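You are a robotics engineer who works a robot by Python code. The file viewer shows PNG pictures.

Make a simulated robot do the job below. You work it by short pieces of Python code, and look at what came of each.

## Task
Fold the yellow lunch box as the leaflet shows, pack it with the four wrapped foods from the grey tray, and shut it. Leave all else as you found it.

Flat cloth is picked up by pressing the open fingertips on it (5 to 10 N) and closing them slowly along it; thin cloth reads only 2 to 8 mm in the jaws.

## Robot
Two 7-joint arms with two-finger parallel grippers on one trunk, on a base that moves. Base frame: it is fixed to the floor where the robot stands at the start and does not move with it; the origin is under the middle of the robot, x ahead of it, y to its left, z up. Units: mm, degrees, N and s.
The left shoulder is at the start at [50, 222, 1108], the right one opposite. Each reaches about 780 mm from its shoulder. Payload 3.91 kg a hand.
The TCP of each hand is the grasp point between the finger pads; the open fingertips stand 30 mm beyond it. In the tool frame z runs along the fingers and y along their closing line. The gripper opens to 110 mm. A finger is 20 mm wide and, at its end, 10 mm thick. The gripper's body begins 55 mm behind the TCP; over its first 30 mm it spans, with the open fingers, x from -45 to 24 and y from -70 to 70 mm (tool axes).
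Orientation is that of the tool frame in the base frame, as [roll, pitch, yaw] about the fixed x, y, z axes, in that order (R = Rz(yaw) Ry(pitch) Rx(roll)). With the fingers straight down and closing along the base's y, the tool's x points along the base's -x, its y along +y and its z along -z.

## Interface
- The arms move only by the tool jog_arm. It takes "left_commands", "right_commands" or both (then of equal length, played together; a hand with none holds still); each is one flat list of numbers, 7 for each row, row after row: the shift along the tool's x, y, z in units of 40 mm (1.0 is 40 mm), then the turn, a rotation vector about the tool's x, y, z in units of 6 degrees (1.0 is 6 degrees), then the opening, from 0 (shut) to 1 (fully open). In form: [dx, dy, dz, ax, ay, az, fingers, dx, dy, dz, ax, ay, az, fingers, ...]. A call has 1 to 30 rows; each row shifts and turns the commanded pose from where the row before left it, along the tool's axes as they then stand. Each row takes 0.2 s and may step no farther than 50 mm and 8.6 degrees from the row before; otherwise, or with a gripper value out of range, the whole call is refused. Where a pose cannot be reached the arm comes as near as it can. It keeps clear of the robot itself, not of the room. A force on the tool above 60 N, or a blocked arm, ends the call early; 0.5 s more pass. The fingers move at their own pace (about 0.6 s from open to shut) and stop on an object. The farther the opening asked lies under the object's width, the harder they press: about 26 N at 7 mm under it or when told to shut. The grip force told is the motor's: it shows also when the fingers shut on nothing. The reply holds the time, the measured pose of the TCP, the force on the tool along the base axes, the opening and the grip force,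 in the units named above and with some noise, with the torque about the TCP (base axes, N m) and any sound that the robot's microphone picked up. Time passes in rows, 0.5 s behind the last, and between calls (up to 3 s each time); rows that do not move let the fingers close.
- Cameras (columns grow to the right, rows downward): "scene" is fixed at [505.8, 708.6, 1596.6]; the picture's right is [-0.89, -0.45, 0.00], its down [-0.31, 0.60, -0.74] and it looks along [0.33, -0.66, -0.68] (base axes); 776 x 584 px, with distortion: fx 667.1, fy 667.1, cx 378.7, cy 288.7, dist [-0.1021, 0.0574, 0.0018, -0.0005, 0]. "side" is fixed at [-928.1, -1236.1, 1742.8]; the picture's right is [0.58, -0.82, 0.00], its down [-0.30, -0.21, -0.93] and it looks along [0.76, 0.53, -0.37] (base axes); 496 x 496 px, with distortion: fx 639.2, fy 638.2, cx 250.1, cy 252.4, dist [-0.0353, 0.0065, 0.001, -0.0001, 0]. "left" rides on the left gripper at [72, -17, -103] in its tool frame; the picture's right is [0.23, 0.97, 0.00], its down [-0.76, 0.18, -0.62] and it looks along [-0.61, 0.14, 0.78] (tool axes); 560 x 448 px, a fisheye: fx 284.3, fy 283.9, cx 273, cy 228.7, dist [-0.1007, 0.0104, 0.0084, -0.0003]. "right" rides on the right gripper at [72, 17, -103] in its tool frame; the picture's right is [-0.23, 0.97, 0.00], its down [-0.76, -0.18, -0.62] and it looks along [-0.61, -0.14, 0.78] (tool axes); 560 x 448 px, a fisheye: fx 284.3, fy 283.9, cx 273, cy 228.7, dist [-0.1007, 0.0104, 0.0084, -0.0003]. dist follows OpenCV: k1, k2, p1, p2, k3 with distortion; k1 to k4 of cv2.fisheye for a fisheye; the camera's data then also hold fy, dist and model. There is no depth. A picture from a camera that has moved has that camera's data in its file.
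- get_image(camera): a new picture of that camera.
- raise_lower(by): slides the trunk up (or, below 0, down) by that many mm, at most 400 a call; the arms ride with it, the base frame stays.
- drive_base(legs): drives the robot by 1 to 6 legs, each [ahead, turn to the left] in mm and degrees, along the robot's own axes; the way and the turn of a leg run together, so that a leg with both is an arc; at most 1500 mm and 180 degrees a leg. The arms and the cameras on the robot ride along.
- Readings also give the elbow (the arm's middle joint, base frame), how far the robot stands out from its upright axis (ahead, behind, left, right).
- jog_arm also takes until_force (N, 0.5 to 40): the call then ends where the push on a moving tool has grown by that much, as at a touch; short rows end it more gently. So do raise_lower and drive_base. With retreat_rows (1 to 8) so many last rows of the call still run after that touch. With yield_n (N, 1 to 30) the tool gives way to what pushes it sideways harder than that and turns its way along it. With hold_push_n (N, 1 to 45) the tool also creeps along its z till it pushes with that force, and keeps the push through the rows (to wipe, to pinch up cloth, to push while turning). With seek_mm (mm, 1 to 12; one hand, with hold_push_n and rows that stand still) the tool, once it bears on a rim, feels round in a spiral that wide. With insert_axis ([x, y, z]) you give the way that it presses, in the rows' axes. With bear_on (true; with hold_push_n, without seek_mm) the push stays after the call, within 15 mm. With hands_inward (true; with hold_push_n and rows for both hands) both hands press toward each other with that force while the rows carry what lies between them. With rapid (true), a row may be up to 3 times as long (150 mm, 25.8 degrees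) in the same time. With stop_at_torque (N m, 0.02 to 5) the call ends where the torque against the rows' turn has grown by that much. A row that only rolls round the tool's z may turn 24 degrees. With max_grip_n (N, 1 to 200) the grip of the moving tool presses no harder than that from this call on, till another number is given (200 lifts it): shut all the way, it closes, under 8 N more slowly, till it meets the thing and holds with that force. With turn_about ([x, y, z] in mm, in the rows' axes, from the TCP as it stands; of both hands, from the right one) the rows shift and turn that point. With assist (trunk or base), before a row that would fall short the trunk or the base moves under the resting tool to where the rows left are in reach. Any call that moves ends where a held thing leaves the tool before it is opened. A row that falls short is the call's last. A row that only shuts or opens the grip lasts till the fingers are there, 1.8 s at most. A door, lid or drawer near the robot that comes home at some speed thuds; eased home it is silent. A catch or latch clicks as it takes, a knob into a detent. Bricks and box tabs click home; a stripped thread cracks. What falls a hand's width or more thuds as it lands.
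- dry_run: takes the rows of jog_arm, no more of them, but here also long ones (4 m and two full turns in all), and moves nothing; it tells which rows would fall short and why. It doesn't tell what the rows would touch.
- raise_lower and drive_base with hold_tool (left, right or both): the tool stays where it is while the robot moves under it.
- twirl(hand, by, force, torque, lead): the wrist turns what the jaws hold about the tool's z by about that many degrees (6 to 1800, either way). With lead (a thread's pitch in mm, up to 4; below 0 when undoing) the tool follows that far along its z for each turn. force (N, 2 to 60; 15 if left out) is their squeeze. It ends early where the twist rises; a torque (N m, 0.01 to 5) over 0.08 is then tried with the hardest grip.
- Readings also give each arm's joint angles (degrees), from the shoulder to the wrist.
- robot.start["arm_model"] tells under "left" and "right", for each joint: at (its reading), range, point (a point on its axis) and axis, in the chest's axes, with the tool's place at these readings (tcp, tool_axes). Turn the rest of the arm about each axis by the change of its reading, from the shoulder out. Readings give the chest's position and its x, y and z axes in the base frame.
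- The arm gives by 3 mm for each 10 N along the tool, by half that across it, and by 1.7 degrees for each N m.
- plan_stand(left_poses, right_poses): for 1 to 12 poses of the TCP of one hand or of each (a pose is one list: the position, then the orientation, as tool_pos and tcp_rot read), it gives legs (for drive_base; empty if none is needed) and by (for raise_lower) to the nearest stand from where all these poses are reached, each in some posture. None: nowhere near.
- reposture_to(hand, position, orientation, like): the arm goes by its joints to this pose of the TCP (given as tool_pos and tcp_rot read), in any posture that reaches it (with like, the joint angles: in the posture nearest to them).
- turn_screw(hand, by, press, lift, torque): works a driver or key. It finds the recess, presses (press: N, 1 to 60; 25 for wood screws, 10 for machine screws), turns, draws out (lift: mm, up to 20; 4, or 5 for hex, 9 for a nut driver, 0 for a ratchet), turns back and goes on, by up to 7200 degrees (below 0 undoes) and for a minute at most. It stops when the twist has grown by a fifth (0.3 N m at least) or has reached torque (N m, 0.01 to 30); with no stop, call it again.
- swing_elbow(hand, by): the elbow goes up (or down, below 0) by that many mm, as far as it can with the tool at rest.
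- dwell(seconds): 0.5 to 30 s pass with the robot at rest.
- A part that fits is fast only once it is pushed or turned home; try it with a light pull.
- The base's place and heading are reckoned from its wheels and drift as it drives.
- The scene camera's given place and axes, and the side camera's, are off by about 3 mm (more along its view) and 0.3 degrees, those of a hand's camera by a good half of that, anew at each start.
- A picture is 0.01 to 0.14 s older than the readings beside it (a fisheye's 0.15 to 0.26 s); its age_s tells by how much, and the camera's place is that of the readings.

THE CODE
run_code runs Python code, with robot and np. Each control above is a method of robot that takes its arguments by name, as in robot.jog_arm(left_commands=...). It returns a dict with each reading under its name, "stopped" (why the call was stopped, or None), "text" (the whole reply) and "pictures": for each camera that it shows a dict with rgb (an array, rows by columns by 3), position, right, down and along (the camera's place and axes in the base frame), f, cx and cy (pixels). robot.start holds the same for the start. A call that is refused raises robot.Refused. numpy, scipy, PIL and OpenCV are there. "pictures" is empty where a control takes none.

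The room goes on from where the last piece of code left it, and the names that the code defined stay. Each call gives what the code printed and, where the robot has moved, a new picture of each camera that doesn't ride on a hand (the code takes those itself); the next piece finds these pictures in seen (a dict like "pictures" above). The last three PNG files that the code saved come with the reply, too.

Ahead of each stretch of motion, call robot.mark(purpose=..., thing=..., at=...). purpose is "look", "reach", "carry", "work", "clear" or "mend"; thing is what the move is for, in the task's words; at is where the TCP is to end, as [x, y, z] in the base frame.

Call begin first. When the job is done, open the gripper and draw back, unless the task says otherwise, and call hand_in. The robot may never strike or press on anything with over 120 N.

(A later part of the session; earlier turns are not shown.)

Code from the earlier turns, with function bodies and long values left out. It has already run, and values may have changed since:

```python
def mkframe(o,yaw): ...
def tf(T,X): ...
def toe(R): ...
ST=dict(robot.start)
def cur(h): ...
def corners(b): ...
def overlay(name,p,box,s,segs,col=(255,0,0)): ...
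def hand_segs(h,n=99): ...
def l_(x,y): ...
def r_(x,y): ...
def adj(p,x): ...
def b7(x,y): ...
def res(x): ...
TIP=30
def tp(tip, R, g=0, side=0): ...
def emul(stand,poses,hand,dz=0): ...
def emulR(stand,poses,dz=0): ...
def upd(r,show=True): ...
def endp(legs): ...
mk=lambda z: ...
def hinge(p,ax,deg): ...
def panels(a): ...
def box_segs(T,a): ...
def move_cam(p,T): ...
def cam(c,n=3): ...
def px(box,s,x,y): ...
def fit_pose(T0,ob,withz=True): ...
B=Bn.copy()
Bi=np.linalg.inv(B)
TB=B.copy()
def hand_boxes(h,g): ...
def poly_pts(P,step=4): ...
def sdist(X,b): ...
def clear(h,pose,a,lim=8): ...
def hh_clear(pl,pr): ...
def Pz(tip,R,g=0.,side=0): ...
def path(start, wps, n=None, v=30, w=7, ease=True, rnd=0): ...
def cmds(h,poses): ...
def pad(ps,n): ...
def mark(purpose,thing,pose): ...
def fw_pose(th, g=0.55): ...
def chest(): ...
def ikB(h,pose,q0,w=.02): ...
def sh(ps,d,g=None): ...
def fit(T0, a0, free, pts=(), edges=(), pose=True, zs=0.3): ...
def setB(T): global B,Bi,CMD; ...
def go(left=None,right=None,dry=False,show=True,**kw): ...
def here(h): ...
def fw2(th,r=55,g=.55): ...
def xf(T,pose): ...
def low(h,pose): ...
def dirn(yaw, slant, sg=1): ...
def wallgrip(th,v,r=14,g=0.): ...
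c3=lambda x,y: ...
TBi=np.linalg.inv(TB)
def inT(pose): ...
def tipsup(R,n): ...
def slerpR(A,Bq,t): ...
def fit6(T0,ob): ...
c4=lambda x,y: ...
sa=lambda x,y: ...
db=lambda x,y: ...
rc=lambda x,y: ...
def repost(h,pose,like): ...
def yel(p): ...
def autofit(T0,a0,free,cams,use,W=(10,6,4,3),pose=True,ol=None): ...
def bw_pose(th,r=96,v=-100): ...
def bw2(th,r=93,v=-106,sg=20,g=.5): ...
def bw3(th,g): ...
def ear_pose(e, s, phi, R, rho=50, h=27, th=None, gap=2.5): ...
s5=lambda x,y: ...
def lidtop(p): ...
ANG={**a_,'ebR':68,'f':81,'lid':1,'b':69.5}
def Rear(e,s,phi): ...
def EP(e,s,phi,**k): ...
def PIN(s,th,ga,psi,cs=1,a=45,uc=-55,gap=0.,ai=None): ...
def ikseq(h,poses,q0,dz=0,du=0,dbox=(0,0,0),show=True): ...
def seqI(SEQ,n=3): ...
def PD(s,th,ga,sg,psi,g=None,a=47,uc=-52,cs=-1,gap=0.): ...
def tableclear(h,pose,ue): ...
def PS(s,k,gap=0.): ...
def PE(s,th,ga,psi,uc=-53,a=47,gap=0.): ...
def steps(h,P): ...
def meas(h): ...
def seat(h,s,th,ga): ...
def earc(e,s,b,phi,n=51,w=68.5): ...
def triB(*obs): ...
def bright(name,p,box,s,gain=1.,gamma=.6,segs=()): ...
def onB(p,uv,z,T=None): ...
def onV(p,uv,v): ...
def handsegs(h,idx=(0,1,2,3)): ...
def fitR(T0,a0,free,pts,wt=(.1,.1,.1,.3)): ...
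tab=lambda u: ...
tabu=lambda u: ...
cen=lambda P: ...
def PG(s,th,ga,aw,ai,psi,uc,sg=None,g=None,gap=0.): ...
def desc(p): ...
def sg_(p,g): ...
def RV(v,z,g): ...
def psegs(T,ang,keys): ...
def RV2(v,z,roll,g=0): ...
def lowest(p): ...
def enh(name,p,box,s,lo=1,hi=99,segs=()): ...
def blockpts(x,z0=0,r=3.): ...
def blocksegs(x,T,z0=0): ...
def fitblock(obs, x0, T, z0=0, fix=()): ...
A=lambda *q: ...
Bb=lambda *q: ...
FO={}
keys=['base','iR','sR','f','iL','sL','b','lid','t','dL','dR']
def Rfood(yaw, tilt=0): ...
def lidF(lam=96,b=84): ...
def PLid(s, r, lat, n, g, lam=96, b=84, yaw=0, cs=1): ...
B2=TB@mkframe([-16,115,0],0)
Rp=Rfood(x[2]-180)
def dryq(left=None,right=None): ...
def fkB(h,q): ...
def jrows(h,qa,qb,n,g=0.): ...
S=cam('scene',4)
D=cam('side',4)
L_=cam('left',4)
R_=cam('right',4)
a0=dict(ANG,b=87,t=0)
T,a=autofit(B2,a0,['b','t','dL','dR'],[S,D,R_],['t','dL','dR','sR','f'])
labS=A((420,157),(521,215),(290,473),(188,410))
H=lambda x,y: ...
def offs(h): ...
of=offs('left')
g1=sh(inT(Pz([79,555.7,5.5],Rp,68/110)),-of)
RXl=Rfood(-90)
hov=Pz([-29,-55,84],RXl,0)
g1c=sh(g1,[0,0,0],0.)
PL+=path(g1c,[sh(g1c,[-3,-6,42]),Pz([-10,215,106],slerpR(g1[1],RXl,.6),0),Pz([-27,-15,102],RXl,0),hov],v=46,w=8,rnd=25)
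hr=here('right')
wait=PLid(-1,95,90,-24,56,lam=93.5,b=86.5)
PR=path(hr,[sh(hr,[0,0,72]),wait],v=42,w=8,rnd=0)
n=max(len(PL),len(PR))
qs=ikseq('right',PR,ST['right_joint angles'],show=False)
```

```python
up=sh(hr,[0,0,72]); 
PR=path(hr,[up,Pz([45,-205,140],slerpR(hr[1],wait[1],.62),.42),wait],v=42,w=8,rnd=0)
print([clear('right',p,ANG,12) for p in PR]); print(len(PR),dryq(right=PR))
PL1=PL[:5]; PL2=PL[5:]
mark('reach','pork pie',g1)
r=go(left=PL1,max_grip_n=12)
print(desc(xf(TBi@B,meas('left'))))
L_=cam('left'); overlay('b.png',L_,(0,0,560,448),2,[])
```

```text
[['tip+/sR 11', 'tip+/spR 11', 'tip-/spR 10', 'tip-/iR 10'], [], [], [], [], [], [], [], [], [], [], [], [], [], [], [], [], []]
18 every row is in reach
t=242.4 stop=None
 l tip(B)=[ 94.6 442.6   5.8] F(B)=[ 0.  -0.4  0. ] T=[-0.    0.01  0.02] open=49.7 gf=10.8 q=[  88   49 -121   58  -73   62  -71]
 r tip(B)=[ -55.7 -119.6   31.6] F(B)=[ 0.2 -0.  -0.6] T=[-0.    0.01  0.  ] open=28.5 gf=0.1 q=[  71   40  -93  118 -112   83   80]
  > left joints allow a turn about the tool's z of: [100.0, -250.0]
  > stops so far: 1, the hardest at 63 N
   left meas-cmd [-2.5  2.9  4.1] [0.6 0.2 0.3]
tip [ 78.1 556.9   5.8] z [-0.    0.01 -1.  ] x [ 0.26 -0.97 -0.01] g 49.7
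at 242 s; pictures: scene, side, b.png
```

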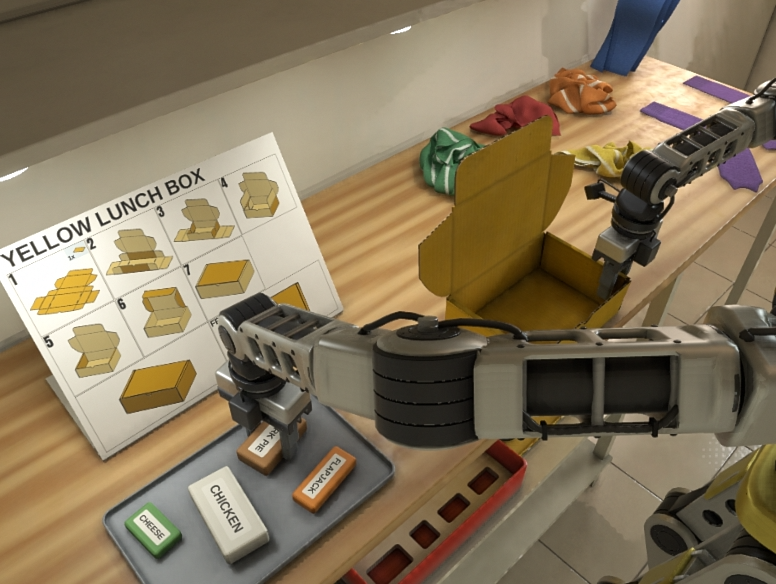

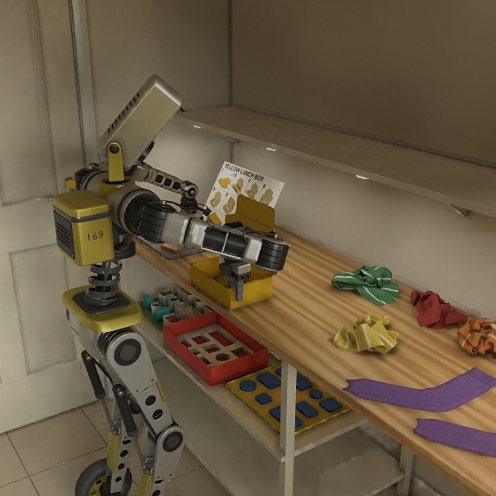

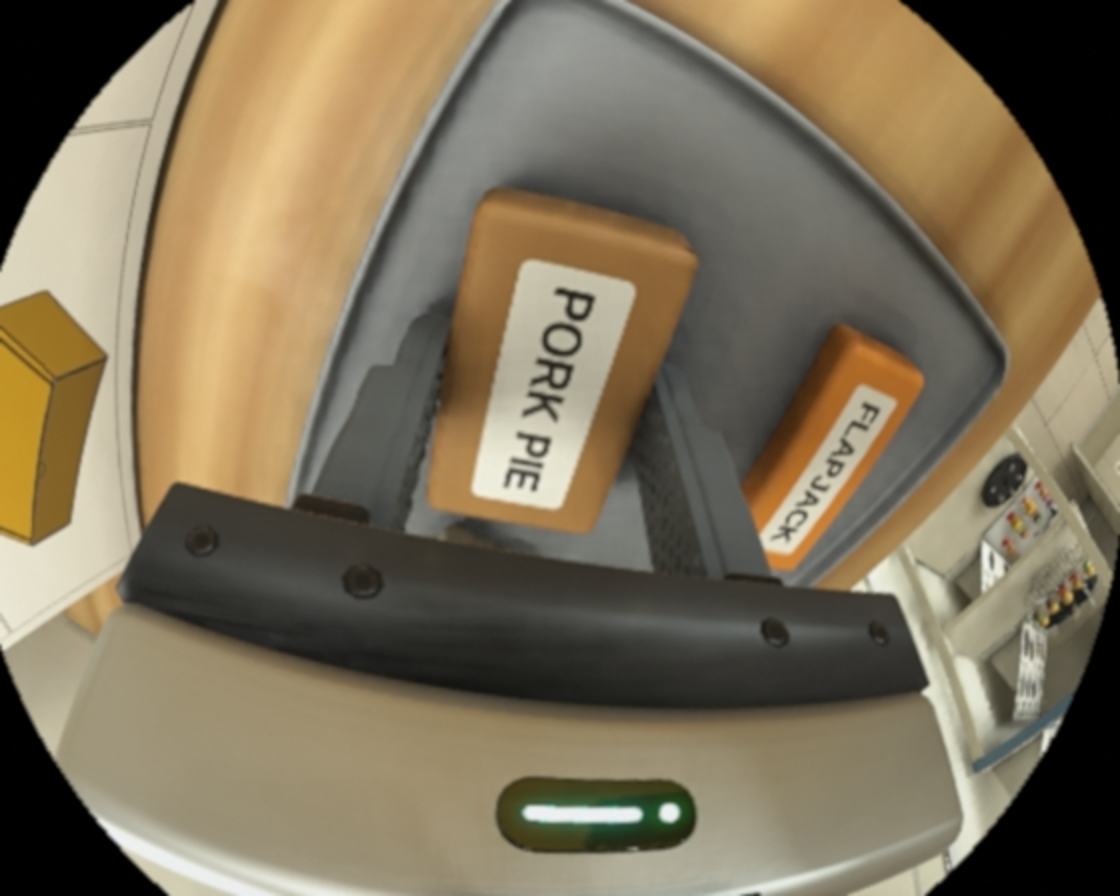

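```python
def labelfit(p,uvs,z,T=TB):
    Q=np.array([onB(p,H(*q),z,T) for q in uvs]); d=(Q[3]+Q[2]-Q[0]-Q[1])/2
    print('centre',np.round(Q.mean(0),1),'yaw %.1f'%np.degrees(np.arctan2(d[1],d[0])),'size %.1f x %.1f'%(np.linalg.norm(d),np.linalg.norm(Q[1]+Q[2]-Q[0]-Q[3])/2)); return Q.mean(0)
labelfit(L_,[(521,256),(638,283),(561,511),(470,494)],22.5); labelfit(L_,[(862,381),(899,398),(789,558),(760,549)],17)
PL2=path(g1c,[sh(g1c,[-3,-6,42]),Pz([-10,215,106],slerpR(g1[1],RXl,.6),0),Pz([-27,-15,102],RXl,0),hov],n=17,v=46,w=8,rnd=25)
n=max(len(PL2),len(PR)); hh=[hh_clear(sh(a_,[0,0,0],.45),b_)[0] for a_,b_ in zip(pad(PL2,n),pad(PR,n))]; print(hh); assert min(hh)>40
mark('carry','pork pie',hov)
r=go(left=PL2,right=PR)
S=cam('scene',2); L_=cam('left',2); R_=cam('right',4)
overlay('b.png',L_,(0,0,560,448),2,psegs(B,ANG,['base','f','iR','b'])+blocksegs([-32,-55,90,90,50,23],B))
overlay('c.png',R_,(0,0,560,448),2,psegs(B,ANG,keys))
```

```text
centre [ 77.2 556.7  22.5] yaw 105.1 size 70.0 x 26.0
centre [-16.1 541.7  17. ] yaw 103.7 size 71.1 x 16.1
[432, 407, 384, 365, 346, 327, 301, 274, 256, 235, 215, 189, 156, 126, 101, 87, 85, 88]
t=246.6 stop=None
 l tip(B)=[-32.7 -51.1  84. ] F(B)=[-0.1 -0.1 -0.5] T=[ 0.02 -0.   -0.02] open=49.5 gf=9.4 q=[  98    1 -111   91  -82   69   -4]
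 r tip(B)=[ 114.6 -199.9  166. ] F(B)=[0.3 0.1 0.3] T=[-0.02  0.    0.01] open=59.2 gf=0.1 q=[  54   43  -59   48  -22   88 -100]
  > left joints allow a turn about the tool's z of: [160.0, -180.0]
  > right joints allow a turn about the tool's z of: [290.0, -80.0]
  > stops so far: 1, the hardest at 63 N
   left meas-cmd [-3.6  3.7  0. ] [0.4 0.3 0.2]
   right meas-cmd [1.9 2.6 1. ] [-0.4  0.5  0.1]
at 247 s; pictures: scene, side, b.png, c.png
```

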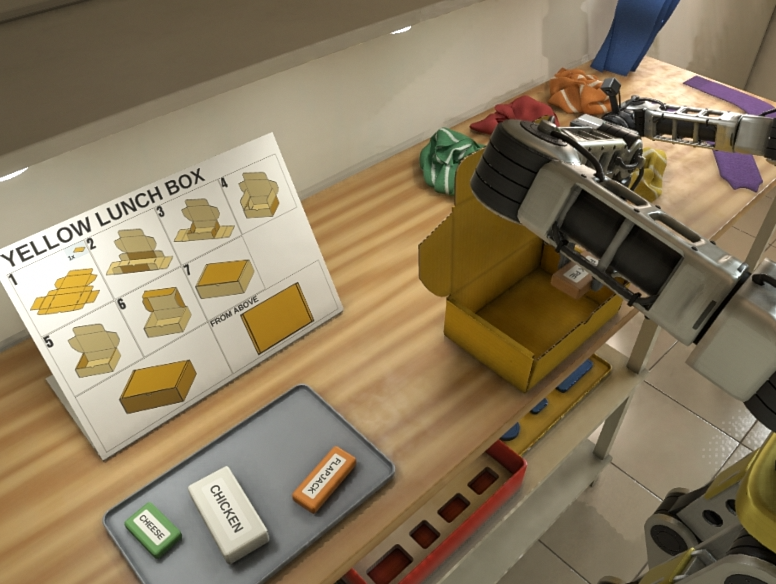

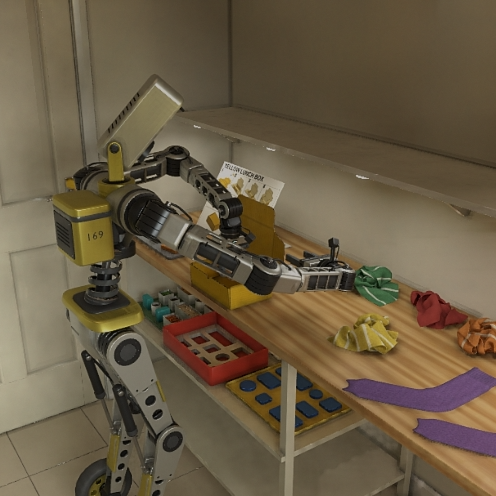

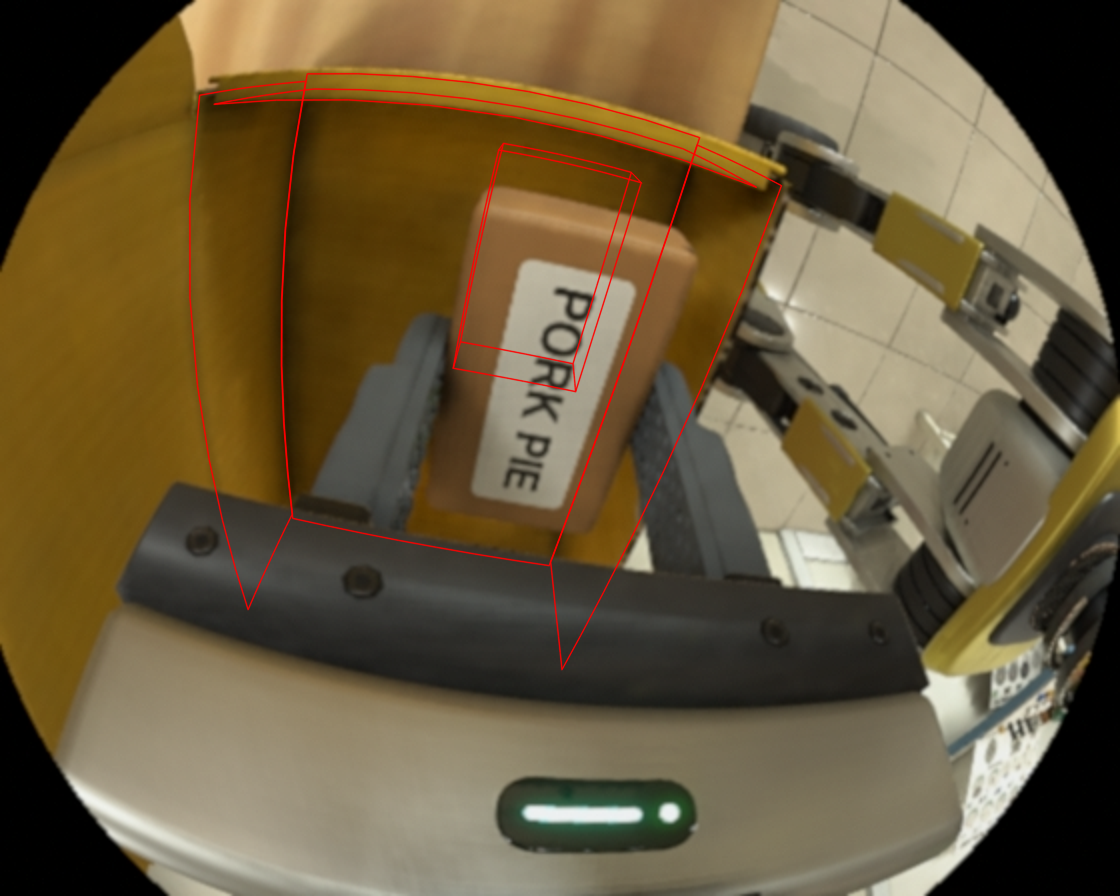

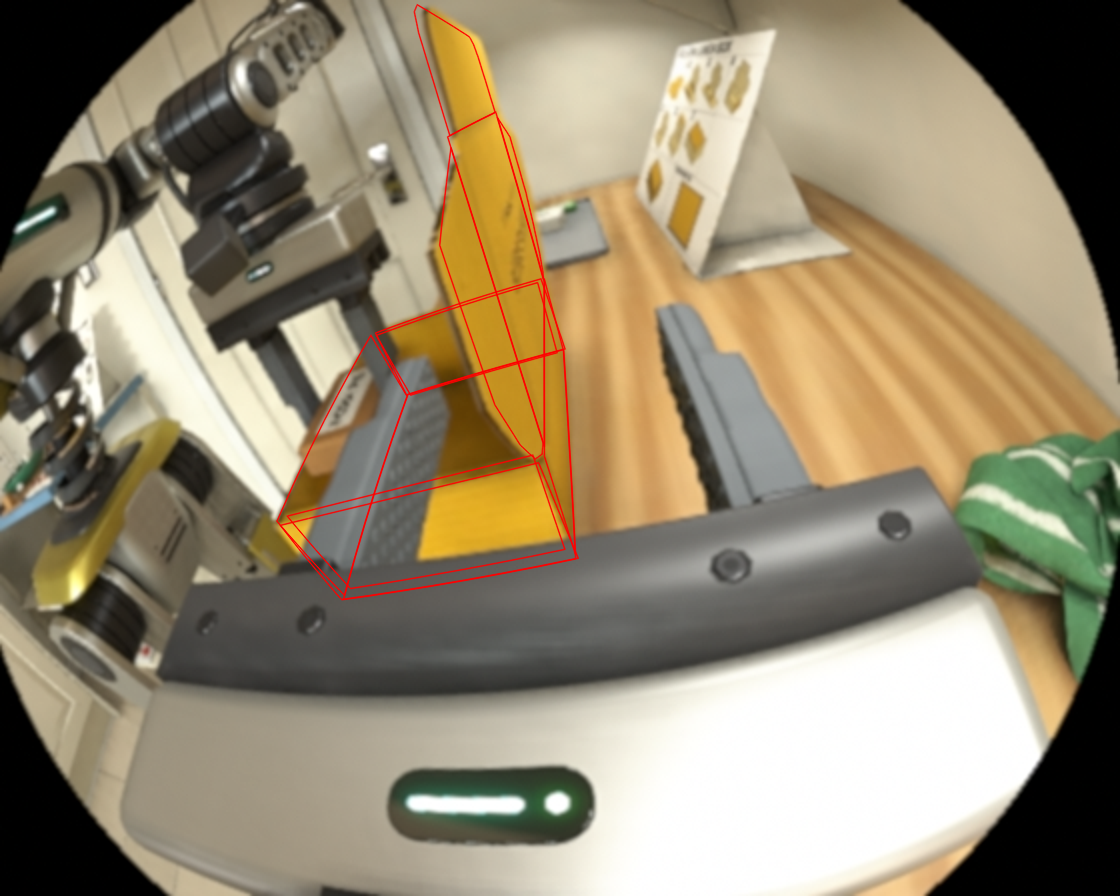

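```python
of=offs('left'); of[2]=1
pl=sh(Pz([-32,-55,6.0],RXl,0),-of)
P=path(here('left'),[sh(pl,[0.5,0,45]),pl],n=5)
mark('carry','pork pie',pl)
r=go(left=P)
m=meas('left'); print(desc(m))
if r['stopped'] is None and m[0][2]-30<9:
    hl=here('left'); gg=56/110
    Rf=Rfood(103-180); g1=sh(inT(Pz([-14,542.3,5],Rf,gg)),[2.5,-2.9,-3.8])
    mark('clear','pork pie',sh(hl,[0,0,90]))
    r=go(left=[sh(hl,[0,0,0],gg)],show=False)
    P=path(sh(hl,[0,0,0],gg),[sh(hl,[1,0,88],gg),Pz([-22,160,104],slerpR(RXl,g1[1],.5),gg),sh(g1,[0,-25,62]),sh(g1,[0,0,30]),g1],v=46,w=8,rnd=16)
    cl=[clear('left',p,ANG,4) for p in P]; print(cl,max(steps('left',P)),len(P))
    assert not any(cl[1:])
    mark('reach','flapjack',g1)
    r=go(left=P+[sh(g1,[0,0,0],0.)],max_grip_n=12)
    print(desc(xf(TBi@B,meas('left'))))
    L_=cam('left'); overlay('b.png',L_,(0,0,560,448),2,[])
    S=cam('scene',2); overlay('a.png',S,(410,100,670,410),3,blocksegs([-32,-55,90,90,50,23],B))
```

```text
t=248.7 stop=None
 l tip(B)=[-28.6 -57.    5.5] F(B)=[ 0.3  0.1 -1.5] T=[-0.03 -0.02  0.01] open=49.5 gf=9.6 q=[  90   -3 -119   84  -86   62   -5]
 r tip(B)=[ 114.4 -199.9  166.1] F(B)=[0.2 0.2 0.3] T=[-0.05 -0.01 -0.01] open=56.1 gf=0.1 q=[  54   43  -60   49  -22   88 -100]
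  > left joints allow a turn about the tool's z of: [160.0, -180.0]
  > stops so far: 1, the hardest at 63 N
   left meas-cmd [-0.   1.5  0.5] [0.4 0.3 0.2]
tip [-28.6 -57.    5.5] z [-0.01  0.01 -1.  ] x [ 0.   -1.   -0.01] g 49.5
   left meas-cmd [-0.   1.5  0.6] [0.4 0.3 0.2]
[[], [], [], [], [], [], [], [], [], [], [], [], [], [], [], []] (42, np.float64(1.1)) 16
t=254.5 stop=None
 l tip(B)=[  2.7 427.5   5.3] F(B)=[ 0.3  0.  -0.6] T=[0.01 0.03 0.01] open=35.5 gf=13.1 q=[  95   67 -125   89  -88   61  -57]
 r tip(B)=[ 114.5 -199.9  166.1] F(B)=[ 0.  -0.6 -0.1] T=[-0.03  0.01 -0.03] open=56.1 gf=0.0 q=[  54   44  -60   49  -22   87 -100]
  > left joints allow a turn about the tool's z of: [110.0, -230.0]
  > stops so far: 1, the hardest at 63 N
   left meas-cmd [-2.3  2.1  4.1] [0.5 0.  0.4]
tip [-13.8 541.8   5.3] z [-0.    0.01 -1.  ] x [ 0.23 -0.97 -0.01] g 35.5
at 255 s; pictures: scene, side, b.png, a.png
```

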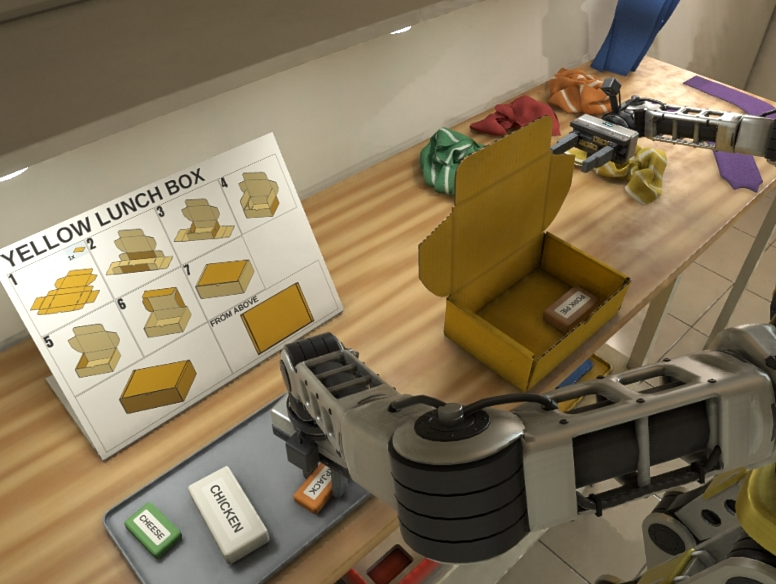

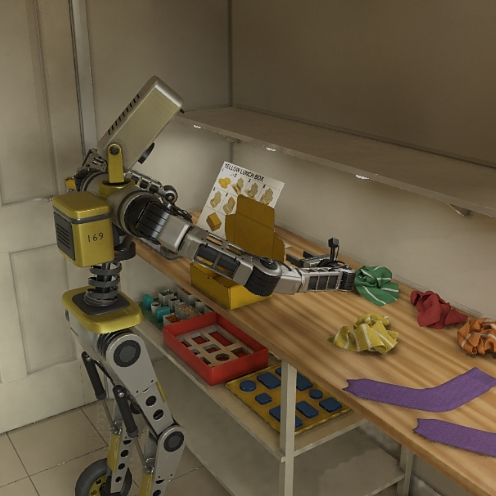

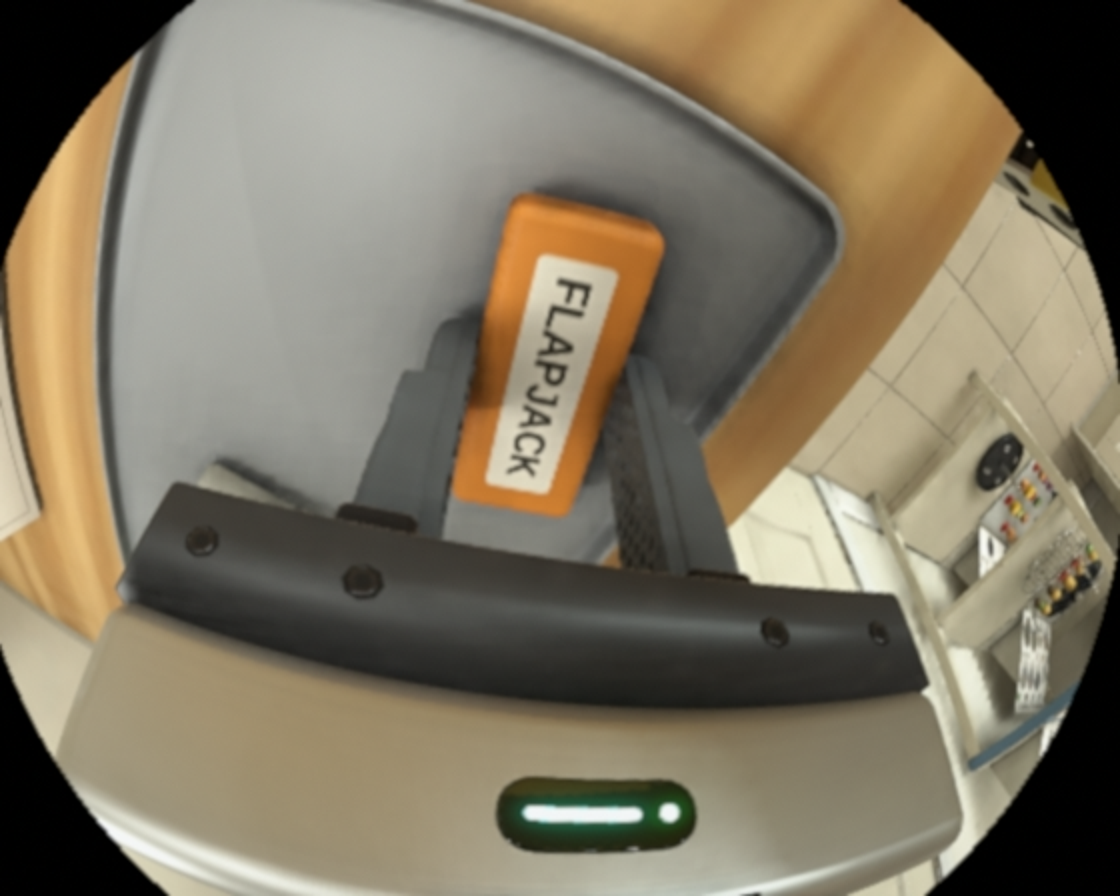

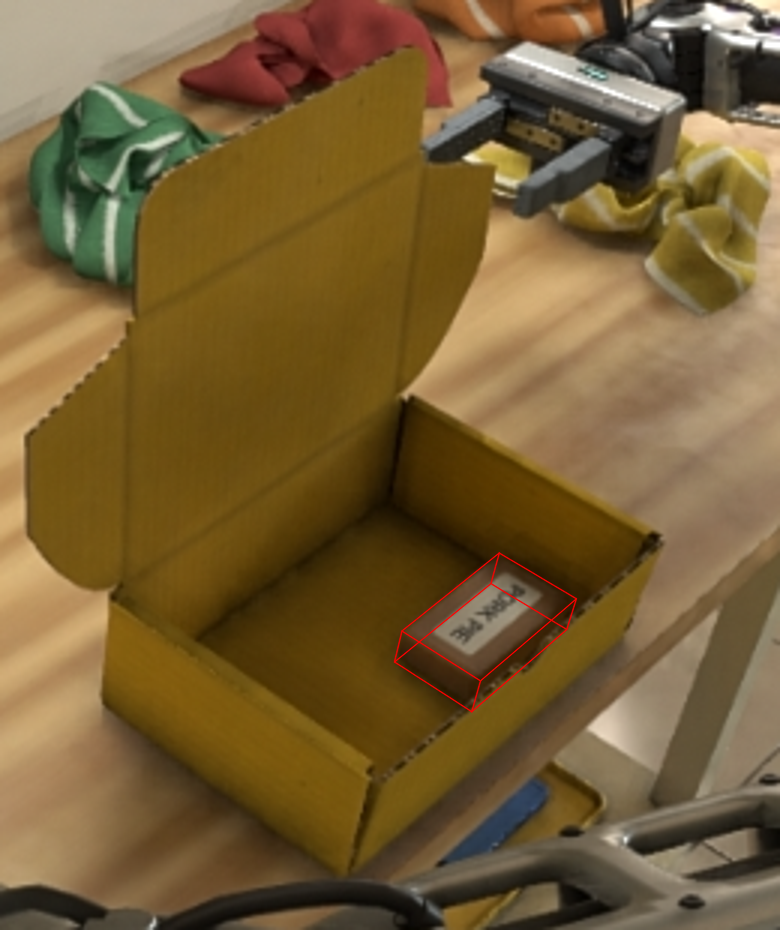

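```python
hl=here('left'); ofb=np.array([-.3,1.5,.7])
pl=sh(Pz([-39,44,5.0],RXl,0),-ofb)
P=path(hl,[sh(hl,[-2,-6,42]),Pz([-25,215,106],slerpR(hl[1],RXl,.6),0),Pz([-33,66,102],RXl,0),sh(pl,[3,0,68]),sh(pl,[1,0,30]),pl],v=46,w=8,rnd=16)
def foodclear(p,x,zb):
    # least distance of the held food (long along tool x) from the card
    G=np.stack(np.meshgrid(np.linspace(-x[3]/2,x[3]/2,12),np.linspace(-x[4]/2,x[4]/2,6),[30+zb,30+zb-x[5]]),-1).reshape(-1,3)@p[1].T+p[0]
    from scipy.spatial import cKDTree
    return round(cKDTree(np.vstack([poly_pts(Pn) for k,Pn in panels(ANG).items() if k in('sL','iL','spL','f','b','lid','dL','iR')])).query(G)[0].min())
print(len(P),max(steps('left',P)),[foodclear(p,FO['flap'],5) for p in P],[clear('left',sh(p,[0,0,0],36/110),ANG,5) for p in P[:-2]])
mark('carry','flapjack',pl)
r=go(left=P)
m=meas('left'); print(desc(m))
if r['stopped'] is None and m[0][2]-30<9:
    hl=here('left'); gg=42/110; g2=72/110
    Rc=Rfood(-8); g1=sh(inT(Pz([26.3,661,8],Rc,g2)),[2.5,-2.5,-4])
    mark('clear','flapjack',sh(hl,[0,0,90]))
    r=go(left=[sh(hl,[0,0,0],gg)],show=False)
    P=path(sh(hl,[0,0,0],gg),[sh(hl,[1,0,92],gg),Pz([-30,190,104],slerpR(RXl,g1[1],.3),gg),sh(g1,[-5,-35,70]),sh(g1,[0,0,38]),g1],v=46,w=8,rnd=16)
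    P=[(p,R,gg if i<6 else g2) for i,(p,R,g) in enumerate(P)]
    cl=[clear('left',p,ANG,4) for p in P]; print(cl,max(steps('left',P)),max(s[1] for s in steps('left',P)),len(P)); t=dryq(P); print(t)
    assert not any(cl[1:]) and 'every row' in t
    mark('reach','chicken',g1)
    r=go(left=P+[sh(g1,[0,0,0],0.)],max_grip_n=12)
    print(desc(xf(TBi@B,meas('left'))))
    L_=cam('left'); overlay('b.png',L_,(0,0,560,448),2,[])
    S=cam('scene',2); overlay('a.png',S,(410,100,670,410),3,blocksegs([-28.6,-57,90,90,50,23],B)+blocksegs([-39,44,90,90,36,17],B))
```

```text
13 (43, np.float64(1.6)) [237, 201, 163, 129, 92, 58, 26, 1, 2, 3, 25, 23, 22] [[], [], [], [], [], [], [], [], [], [], []]
t=257.9 stop=None
 l tip(B)=[-37.4  43.6   4.2] F(B)=[0.4 0.1 1.1] T=[-0.09 -0.01  0.  ] open=35.5 gf=11.9 q=[  89   18 -116  102  -97   64   -4]
 r tip(B)=[ 114.5 -199.8  166.1] F(B)=[-0.   0.1  0.9] T=[-0.02 -0.02  0.03] open=56.1 gf=0.2 q=[  54   44  -60   49  -22   87 -100]
  > left joints allow a turn about the tool's z of: [160.0, -180.0]
  > stops so far: 1, the hardest at 63 N
   left meas-cmd [ 1.3  1.1 -0.1] [-0.   0.   0.6]
tip [-37.4  43.6   4.2] z [-0. -0. -1.] x [ 0.01 -1.    0.  ] g 35.5
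   left meas-cmd [ 1.5  0.6 -0.2] [0.6 0.4 0.4]
[[], [], [], [], [], [], [], [], [], [], [], [], [], [], [], []] (44, np.float64(7.8)) 7.8 16
every row is in reach
t=263.3 stop=None
 l tip(B)=[ 43.3 545.7   8.8] F(B)=[ 0.1 -0.5  0. ] T=[-0.06  0.04  0.01] open=55.6 gf=10.8 q=[  85   60 -116   52  -73   65  -20]
 r tip(B)=[ 114.4 -199.8  166.1] F(B)=[0.2 0.6 0.3] T=[ 0.01 -0.03 -0.01] open=56.1 gf=0.0 q=[  54   43  -60   48  -22   88 -100]
  > left joints allow a turn about the tool's z of: [150.0, -190.0]
  > stops so far: 1, the hardest at 63 N
   left meas-cmd [-2.1  1.4  4.8] [ 0.3 -0.   0.3]
tip [ 26.8 660.    8.8] z [ 0.    0.01 -1.  ] x [ 0.99 -0.13 -0.  ] g 55.6
at 263 s; pictures: scene, side, b.png, a.png
```

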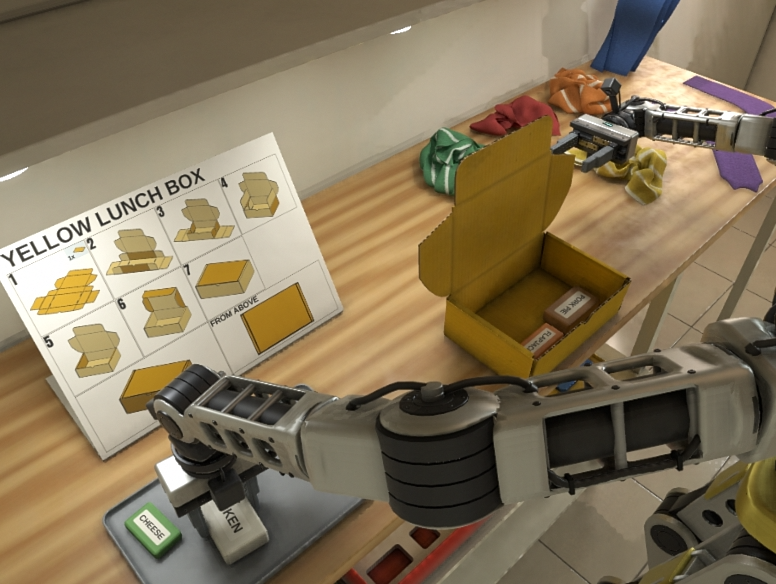

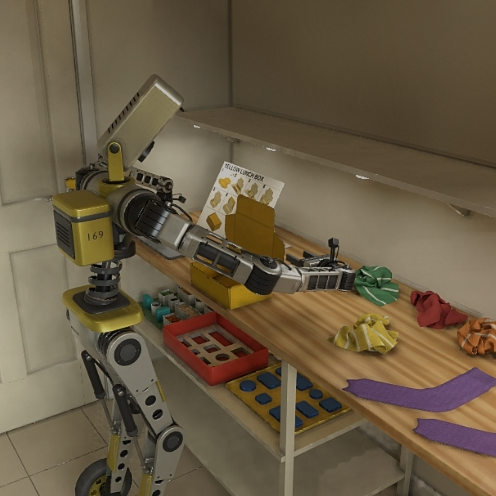

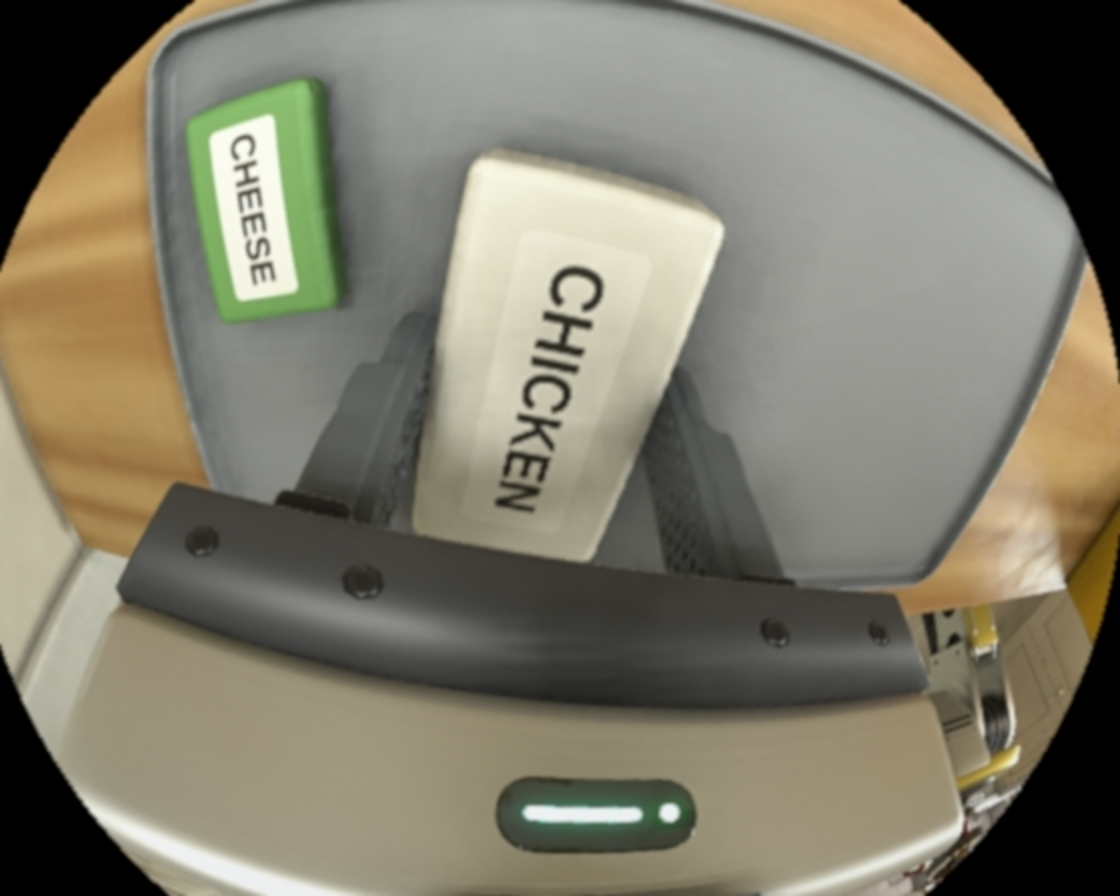

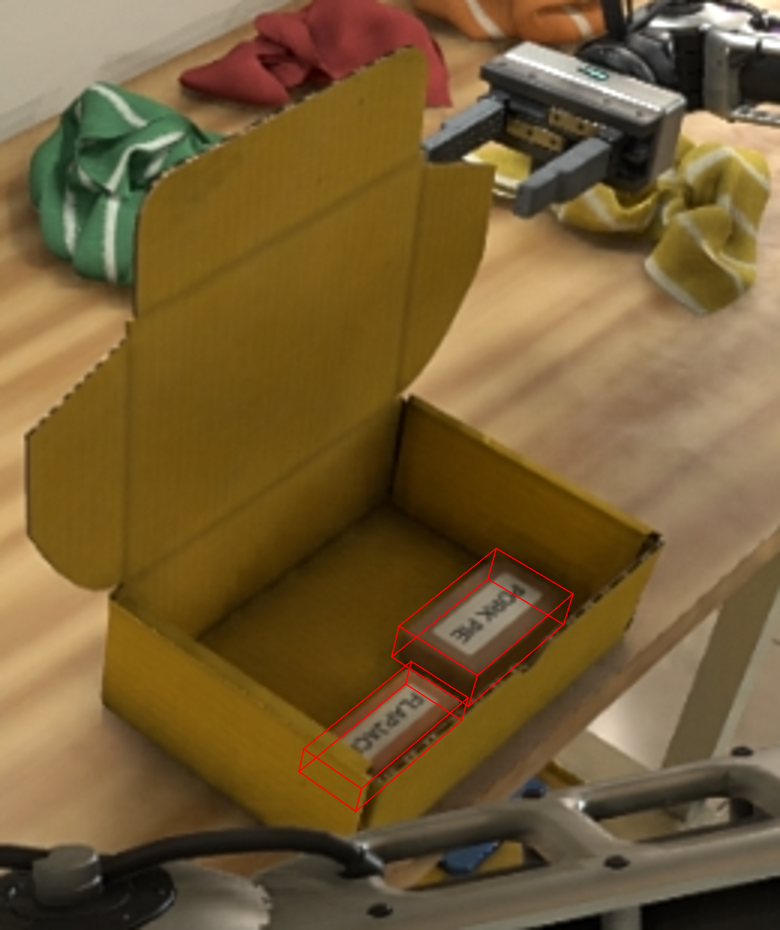

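```python
for k in ('sL','iL','spL','f','iR'): print(k,np.round(poly_pts(panels(ANG)[k]).min(0)),np.round(poly_pts(panels(ANG)[k]).max(0)))
print(foodclear(Pz([-30,120,104],RXl,0),FO['flap'],5),TIP)
labelfit(L_,[(207,131),(274,113),(299,292),(238,303)],15.7); labelfit(L_,[(520,227),(653,257),(559,534),(461,521)],28.5)
```

```text
sL [-80. 124.   0.] [ 80. 124.  72.]
iL [-77. 116.   2.] [ 77. 116.  72.]
spL [-77. 116.  72.] [ 77. 124.  72.]
f [ -84. -120.    0.] [-78. 120.  73.]
iR [ -77. -116.    2.] [  77. -116.   72.]
27 30
centre [ 73.5 736.9  15.7] yaw -172.9 size 51.2 x 20.7
centre [ 27.2 658.3  28.5] yaw 172.6 size 85.4 x 28.6
at 263 s; pictures: none, as the robot has not moved
```

```python
S=cam('scene',4)
T,a=autofit(B,ANG,['b'],[S,cam('side',4)],['t','dL','dR','sR','f','sL'])
hl=here('left'); ofb=np.array([0.5,1.2,.3])
pl=sh(Pz([23,46,8.8],RXl,0),-ofb)
hov=sh(pl,[-1,0,36])
P=path(hl,[sh(hl,[-2,-6,48]),Pz([5,250,112],slerpR(hl[1],RXl,.85),0),Pz([14,62,112],RXl,0),sh(pl,[-3,0,80]),hov],v=46,w=8,rnd=.6)
print(len(P),max(steps('left',P)),max(s[1] for s in steps('left',P)),[foodclear(p,FO['chick'],9) for p in P]); print([clear('left',sh(p,[0,0,0],56/110),ANG,10) for p in P+[pl]]); print(dryq(P))
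```

```text
n 222 med 0.67 dpose [-1.11  4.04 -1.02] {'b': 86.7}
17 (45, np.float64(3.0)) 7.9 [343, 315, 276, 238, 202, 168, 139, 114, 85, 57, 43, 31, 31, 30, 14, 17, 17]
[[], [], [], [], [], [], [], [], [], [], [], [], [], [], [], ['body/lid 9'], ['body/lid 7'], ['tip+/base 8', 'tip-/base 8', 'body/lid 4']]
every row is in reach
at 263 s; pictures: scene, side
```

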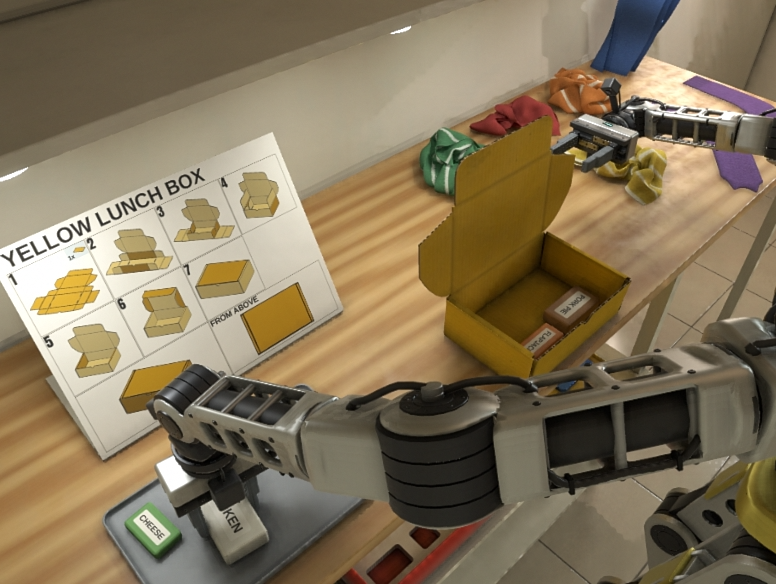

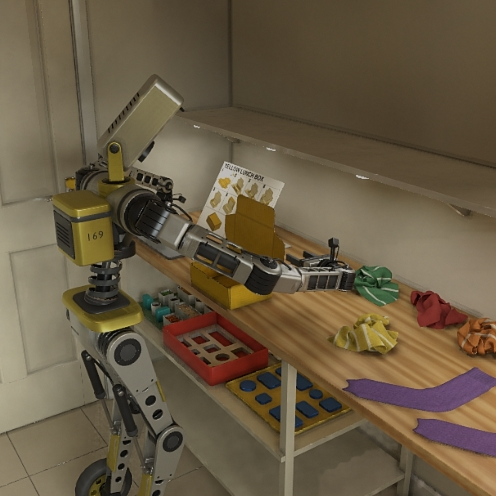

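```python
mark('carry','chicken',pl)
r=go(left=P)
L_=cam('left',3); R_=cam('right',3)
sgs=psegs(B,ANG,['base','f','iR','b','iL'])+blocksegs([-28.6,-57,90,90,50,23],B)+blocksegs([-37.4,43.6,90,90,36,17],B)
overlay('b.png',L_,(0,0,560,448),2,sgs)
overlay('c.png',R_,(60,0,340,300),3,psegs(B,ANG,['lid','sR','b']))
```

```text
t=267.2 stop=None
 l tip(B)=[21.3 44.2 44.8] F(B)=[-0.1 -1.  -1.2] T=[ 0.02 -0.02  0.  ] open=55.6 gf=10.4 q=[  92   16 -113   91  -88   69  -17]
 r tip(B)=[ 114.6 -199.9  166.1] F(B)=[-0.9 -0.1  0.5] T=[0.02 0.02 0.01] open=56.1 gf=0.1 q=[  54   44  -60   49  -22   88 -100]
  > left joints allow a turn about the tool's z of: [150.0, -190.0]
  > stops so far: 1, the hardest at 63 N
   left meas-cmd [-0.1 -0.9  0.3] [0.6 0.1 0.3]
at 267 s; pictures: scene, side, b.png, c.png
```

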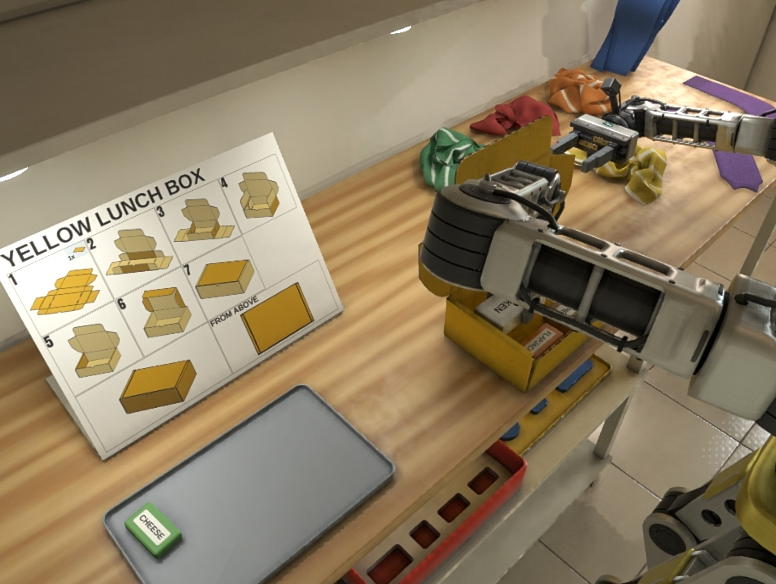

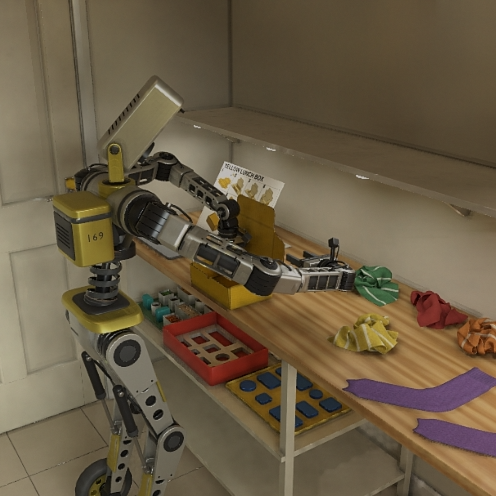

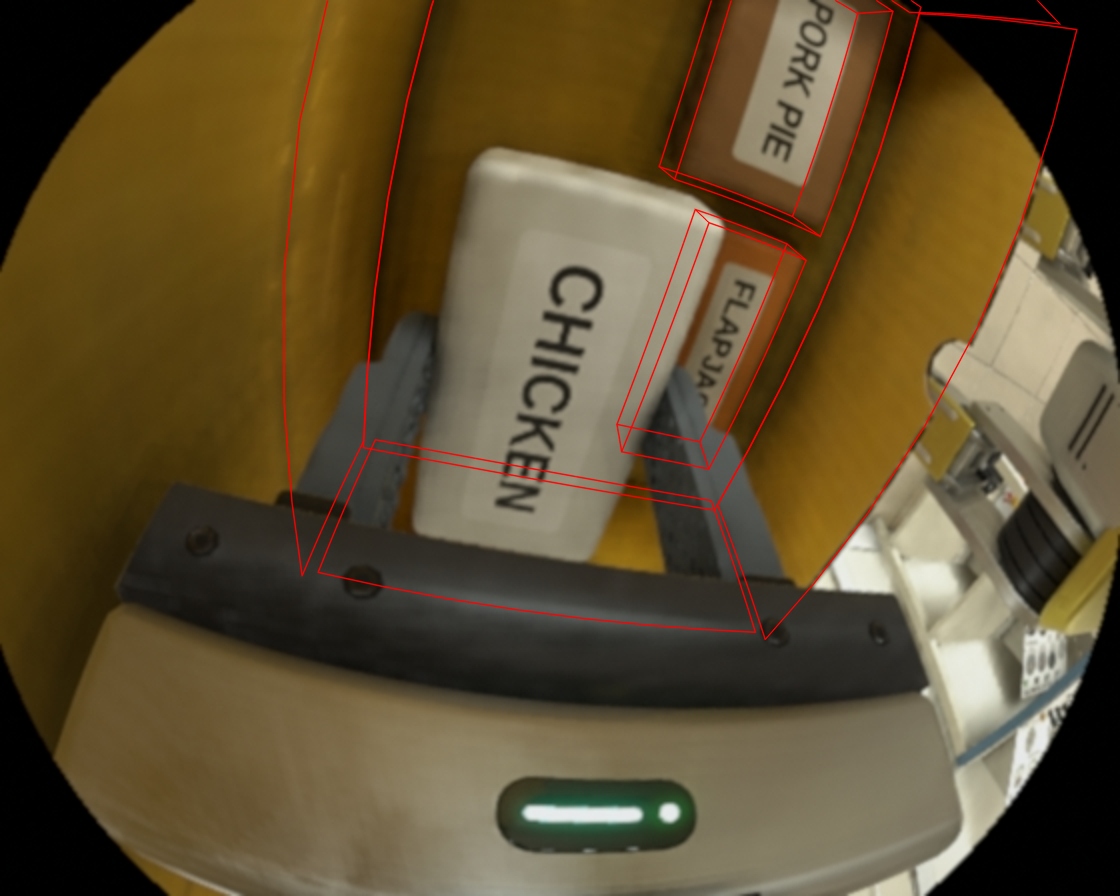

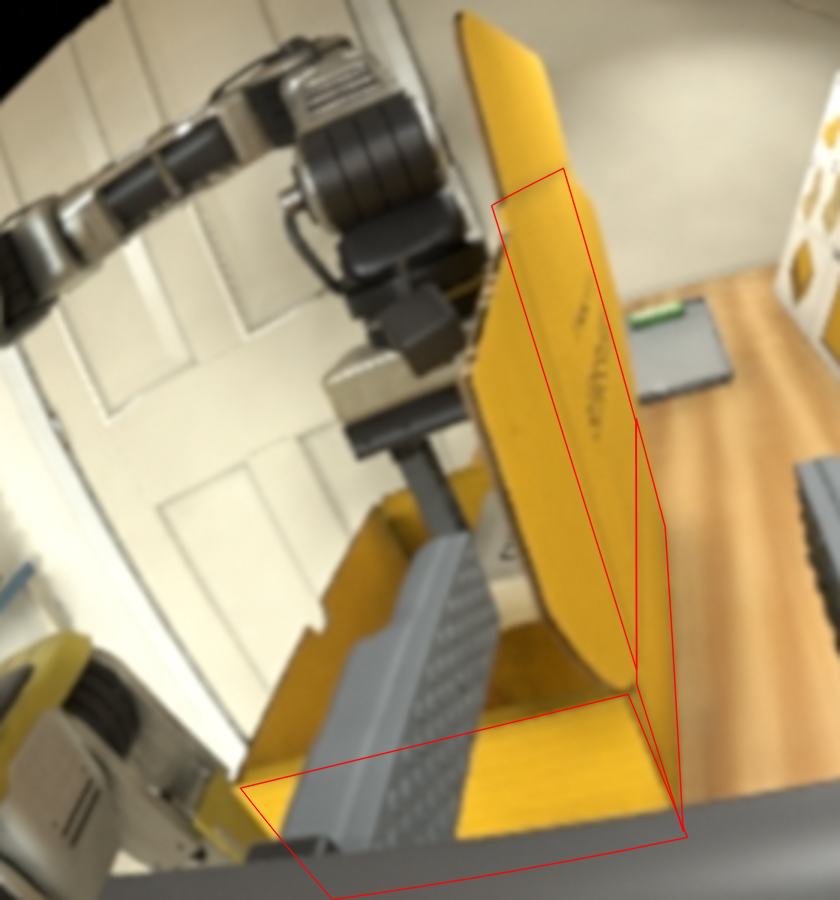

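```python
pl=Pz([24,48,8.2],RXl,0)
mark('carry','chicken',pl)
r=go(left=path(here('left'),[sh(pl,[0,0,24]),pl],n=3))
S=cam('scene',2)
print([np.round(onB(S,px((110,450),6,*q),10,TB)) for q in ((5,495),(80,630),(165,770))])
hl=here('left'); gg=61/110
for tilt in (20,25,30):
    Rch=Rfood(7,tilt); g1=sh(inT(Pz([73.5,739,7.5],Rch,57/110)),[2,-2,-4])
    P=path(sh(hl,[0,0,0],gg),[sh(hl,[-2,0,50],gg),sh(hl,[-8,4,96],gg),Pz([-5,200,108],slerpR(RXl,g1[1],.25),gg),sh(g1,[-22,-35,62]),sh(g1,[-8,0,30]),g1],v=46,w=8,rnd=.5)
    print(tilt,len(P),dryq(P)[:200],np.round(ikseq('left',P,ST['left_joint angles'],show=False)[-1][0]),[clear('left',p,ANG,6) for p in P[:10]])
```

```text
t=268.1 stop=None
 l tip(B)=[23.  49.5  7.8] F(B)=[-0.   0.1  1.7] T=[ 0.02 -0.06 -0.03] open=55.6 gf=10.5 q=[  88   16 -114   88  -91   66  -18]
 r tip(B)=[ 114.3 -199.9  166.2] F(B)=[-0.4  0.1  0.1] T=[-0.02 -0.02  0.  ] open=56.1 gf=0.1 q=[  54   44  -60   49  -22   88 -100]
  > left joints allow a turn about the tool's z of: [150.0, -190.0]
  > stops so far: 1, the hardest at 63 N
   left meas-cmd [-1.   1.2 -0.4] [0.7 0.  0.2]
[array([104., 781.,  10.]), array([ 68., 783.,  10.]), array([ 32., 785.,  10.])]
20 18 every row is in reach [  75.   58. -107.   33.  -58.   49.  -28.] [['body/lid 5'], [], [], [], [], [], [], [], [], []]
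25 18 every row is in reach [  75.   63. -108.   42.  -58.   41.  -27.] [['body/lid 5'], [], [], [], [], [], [], [], [], []]
30 19 every row is in reach [  74.   67. -109.   48.  -56.   34.  -27.] [['body/lid 5'], [], [], [], [], [], [], [], [], []]
at 268 s; pictures: scene, side
```

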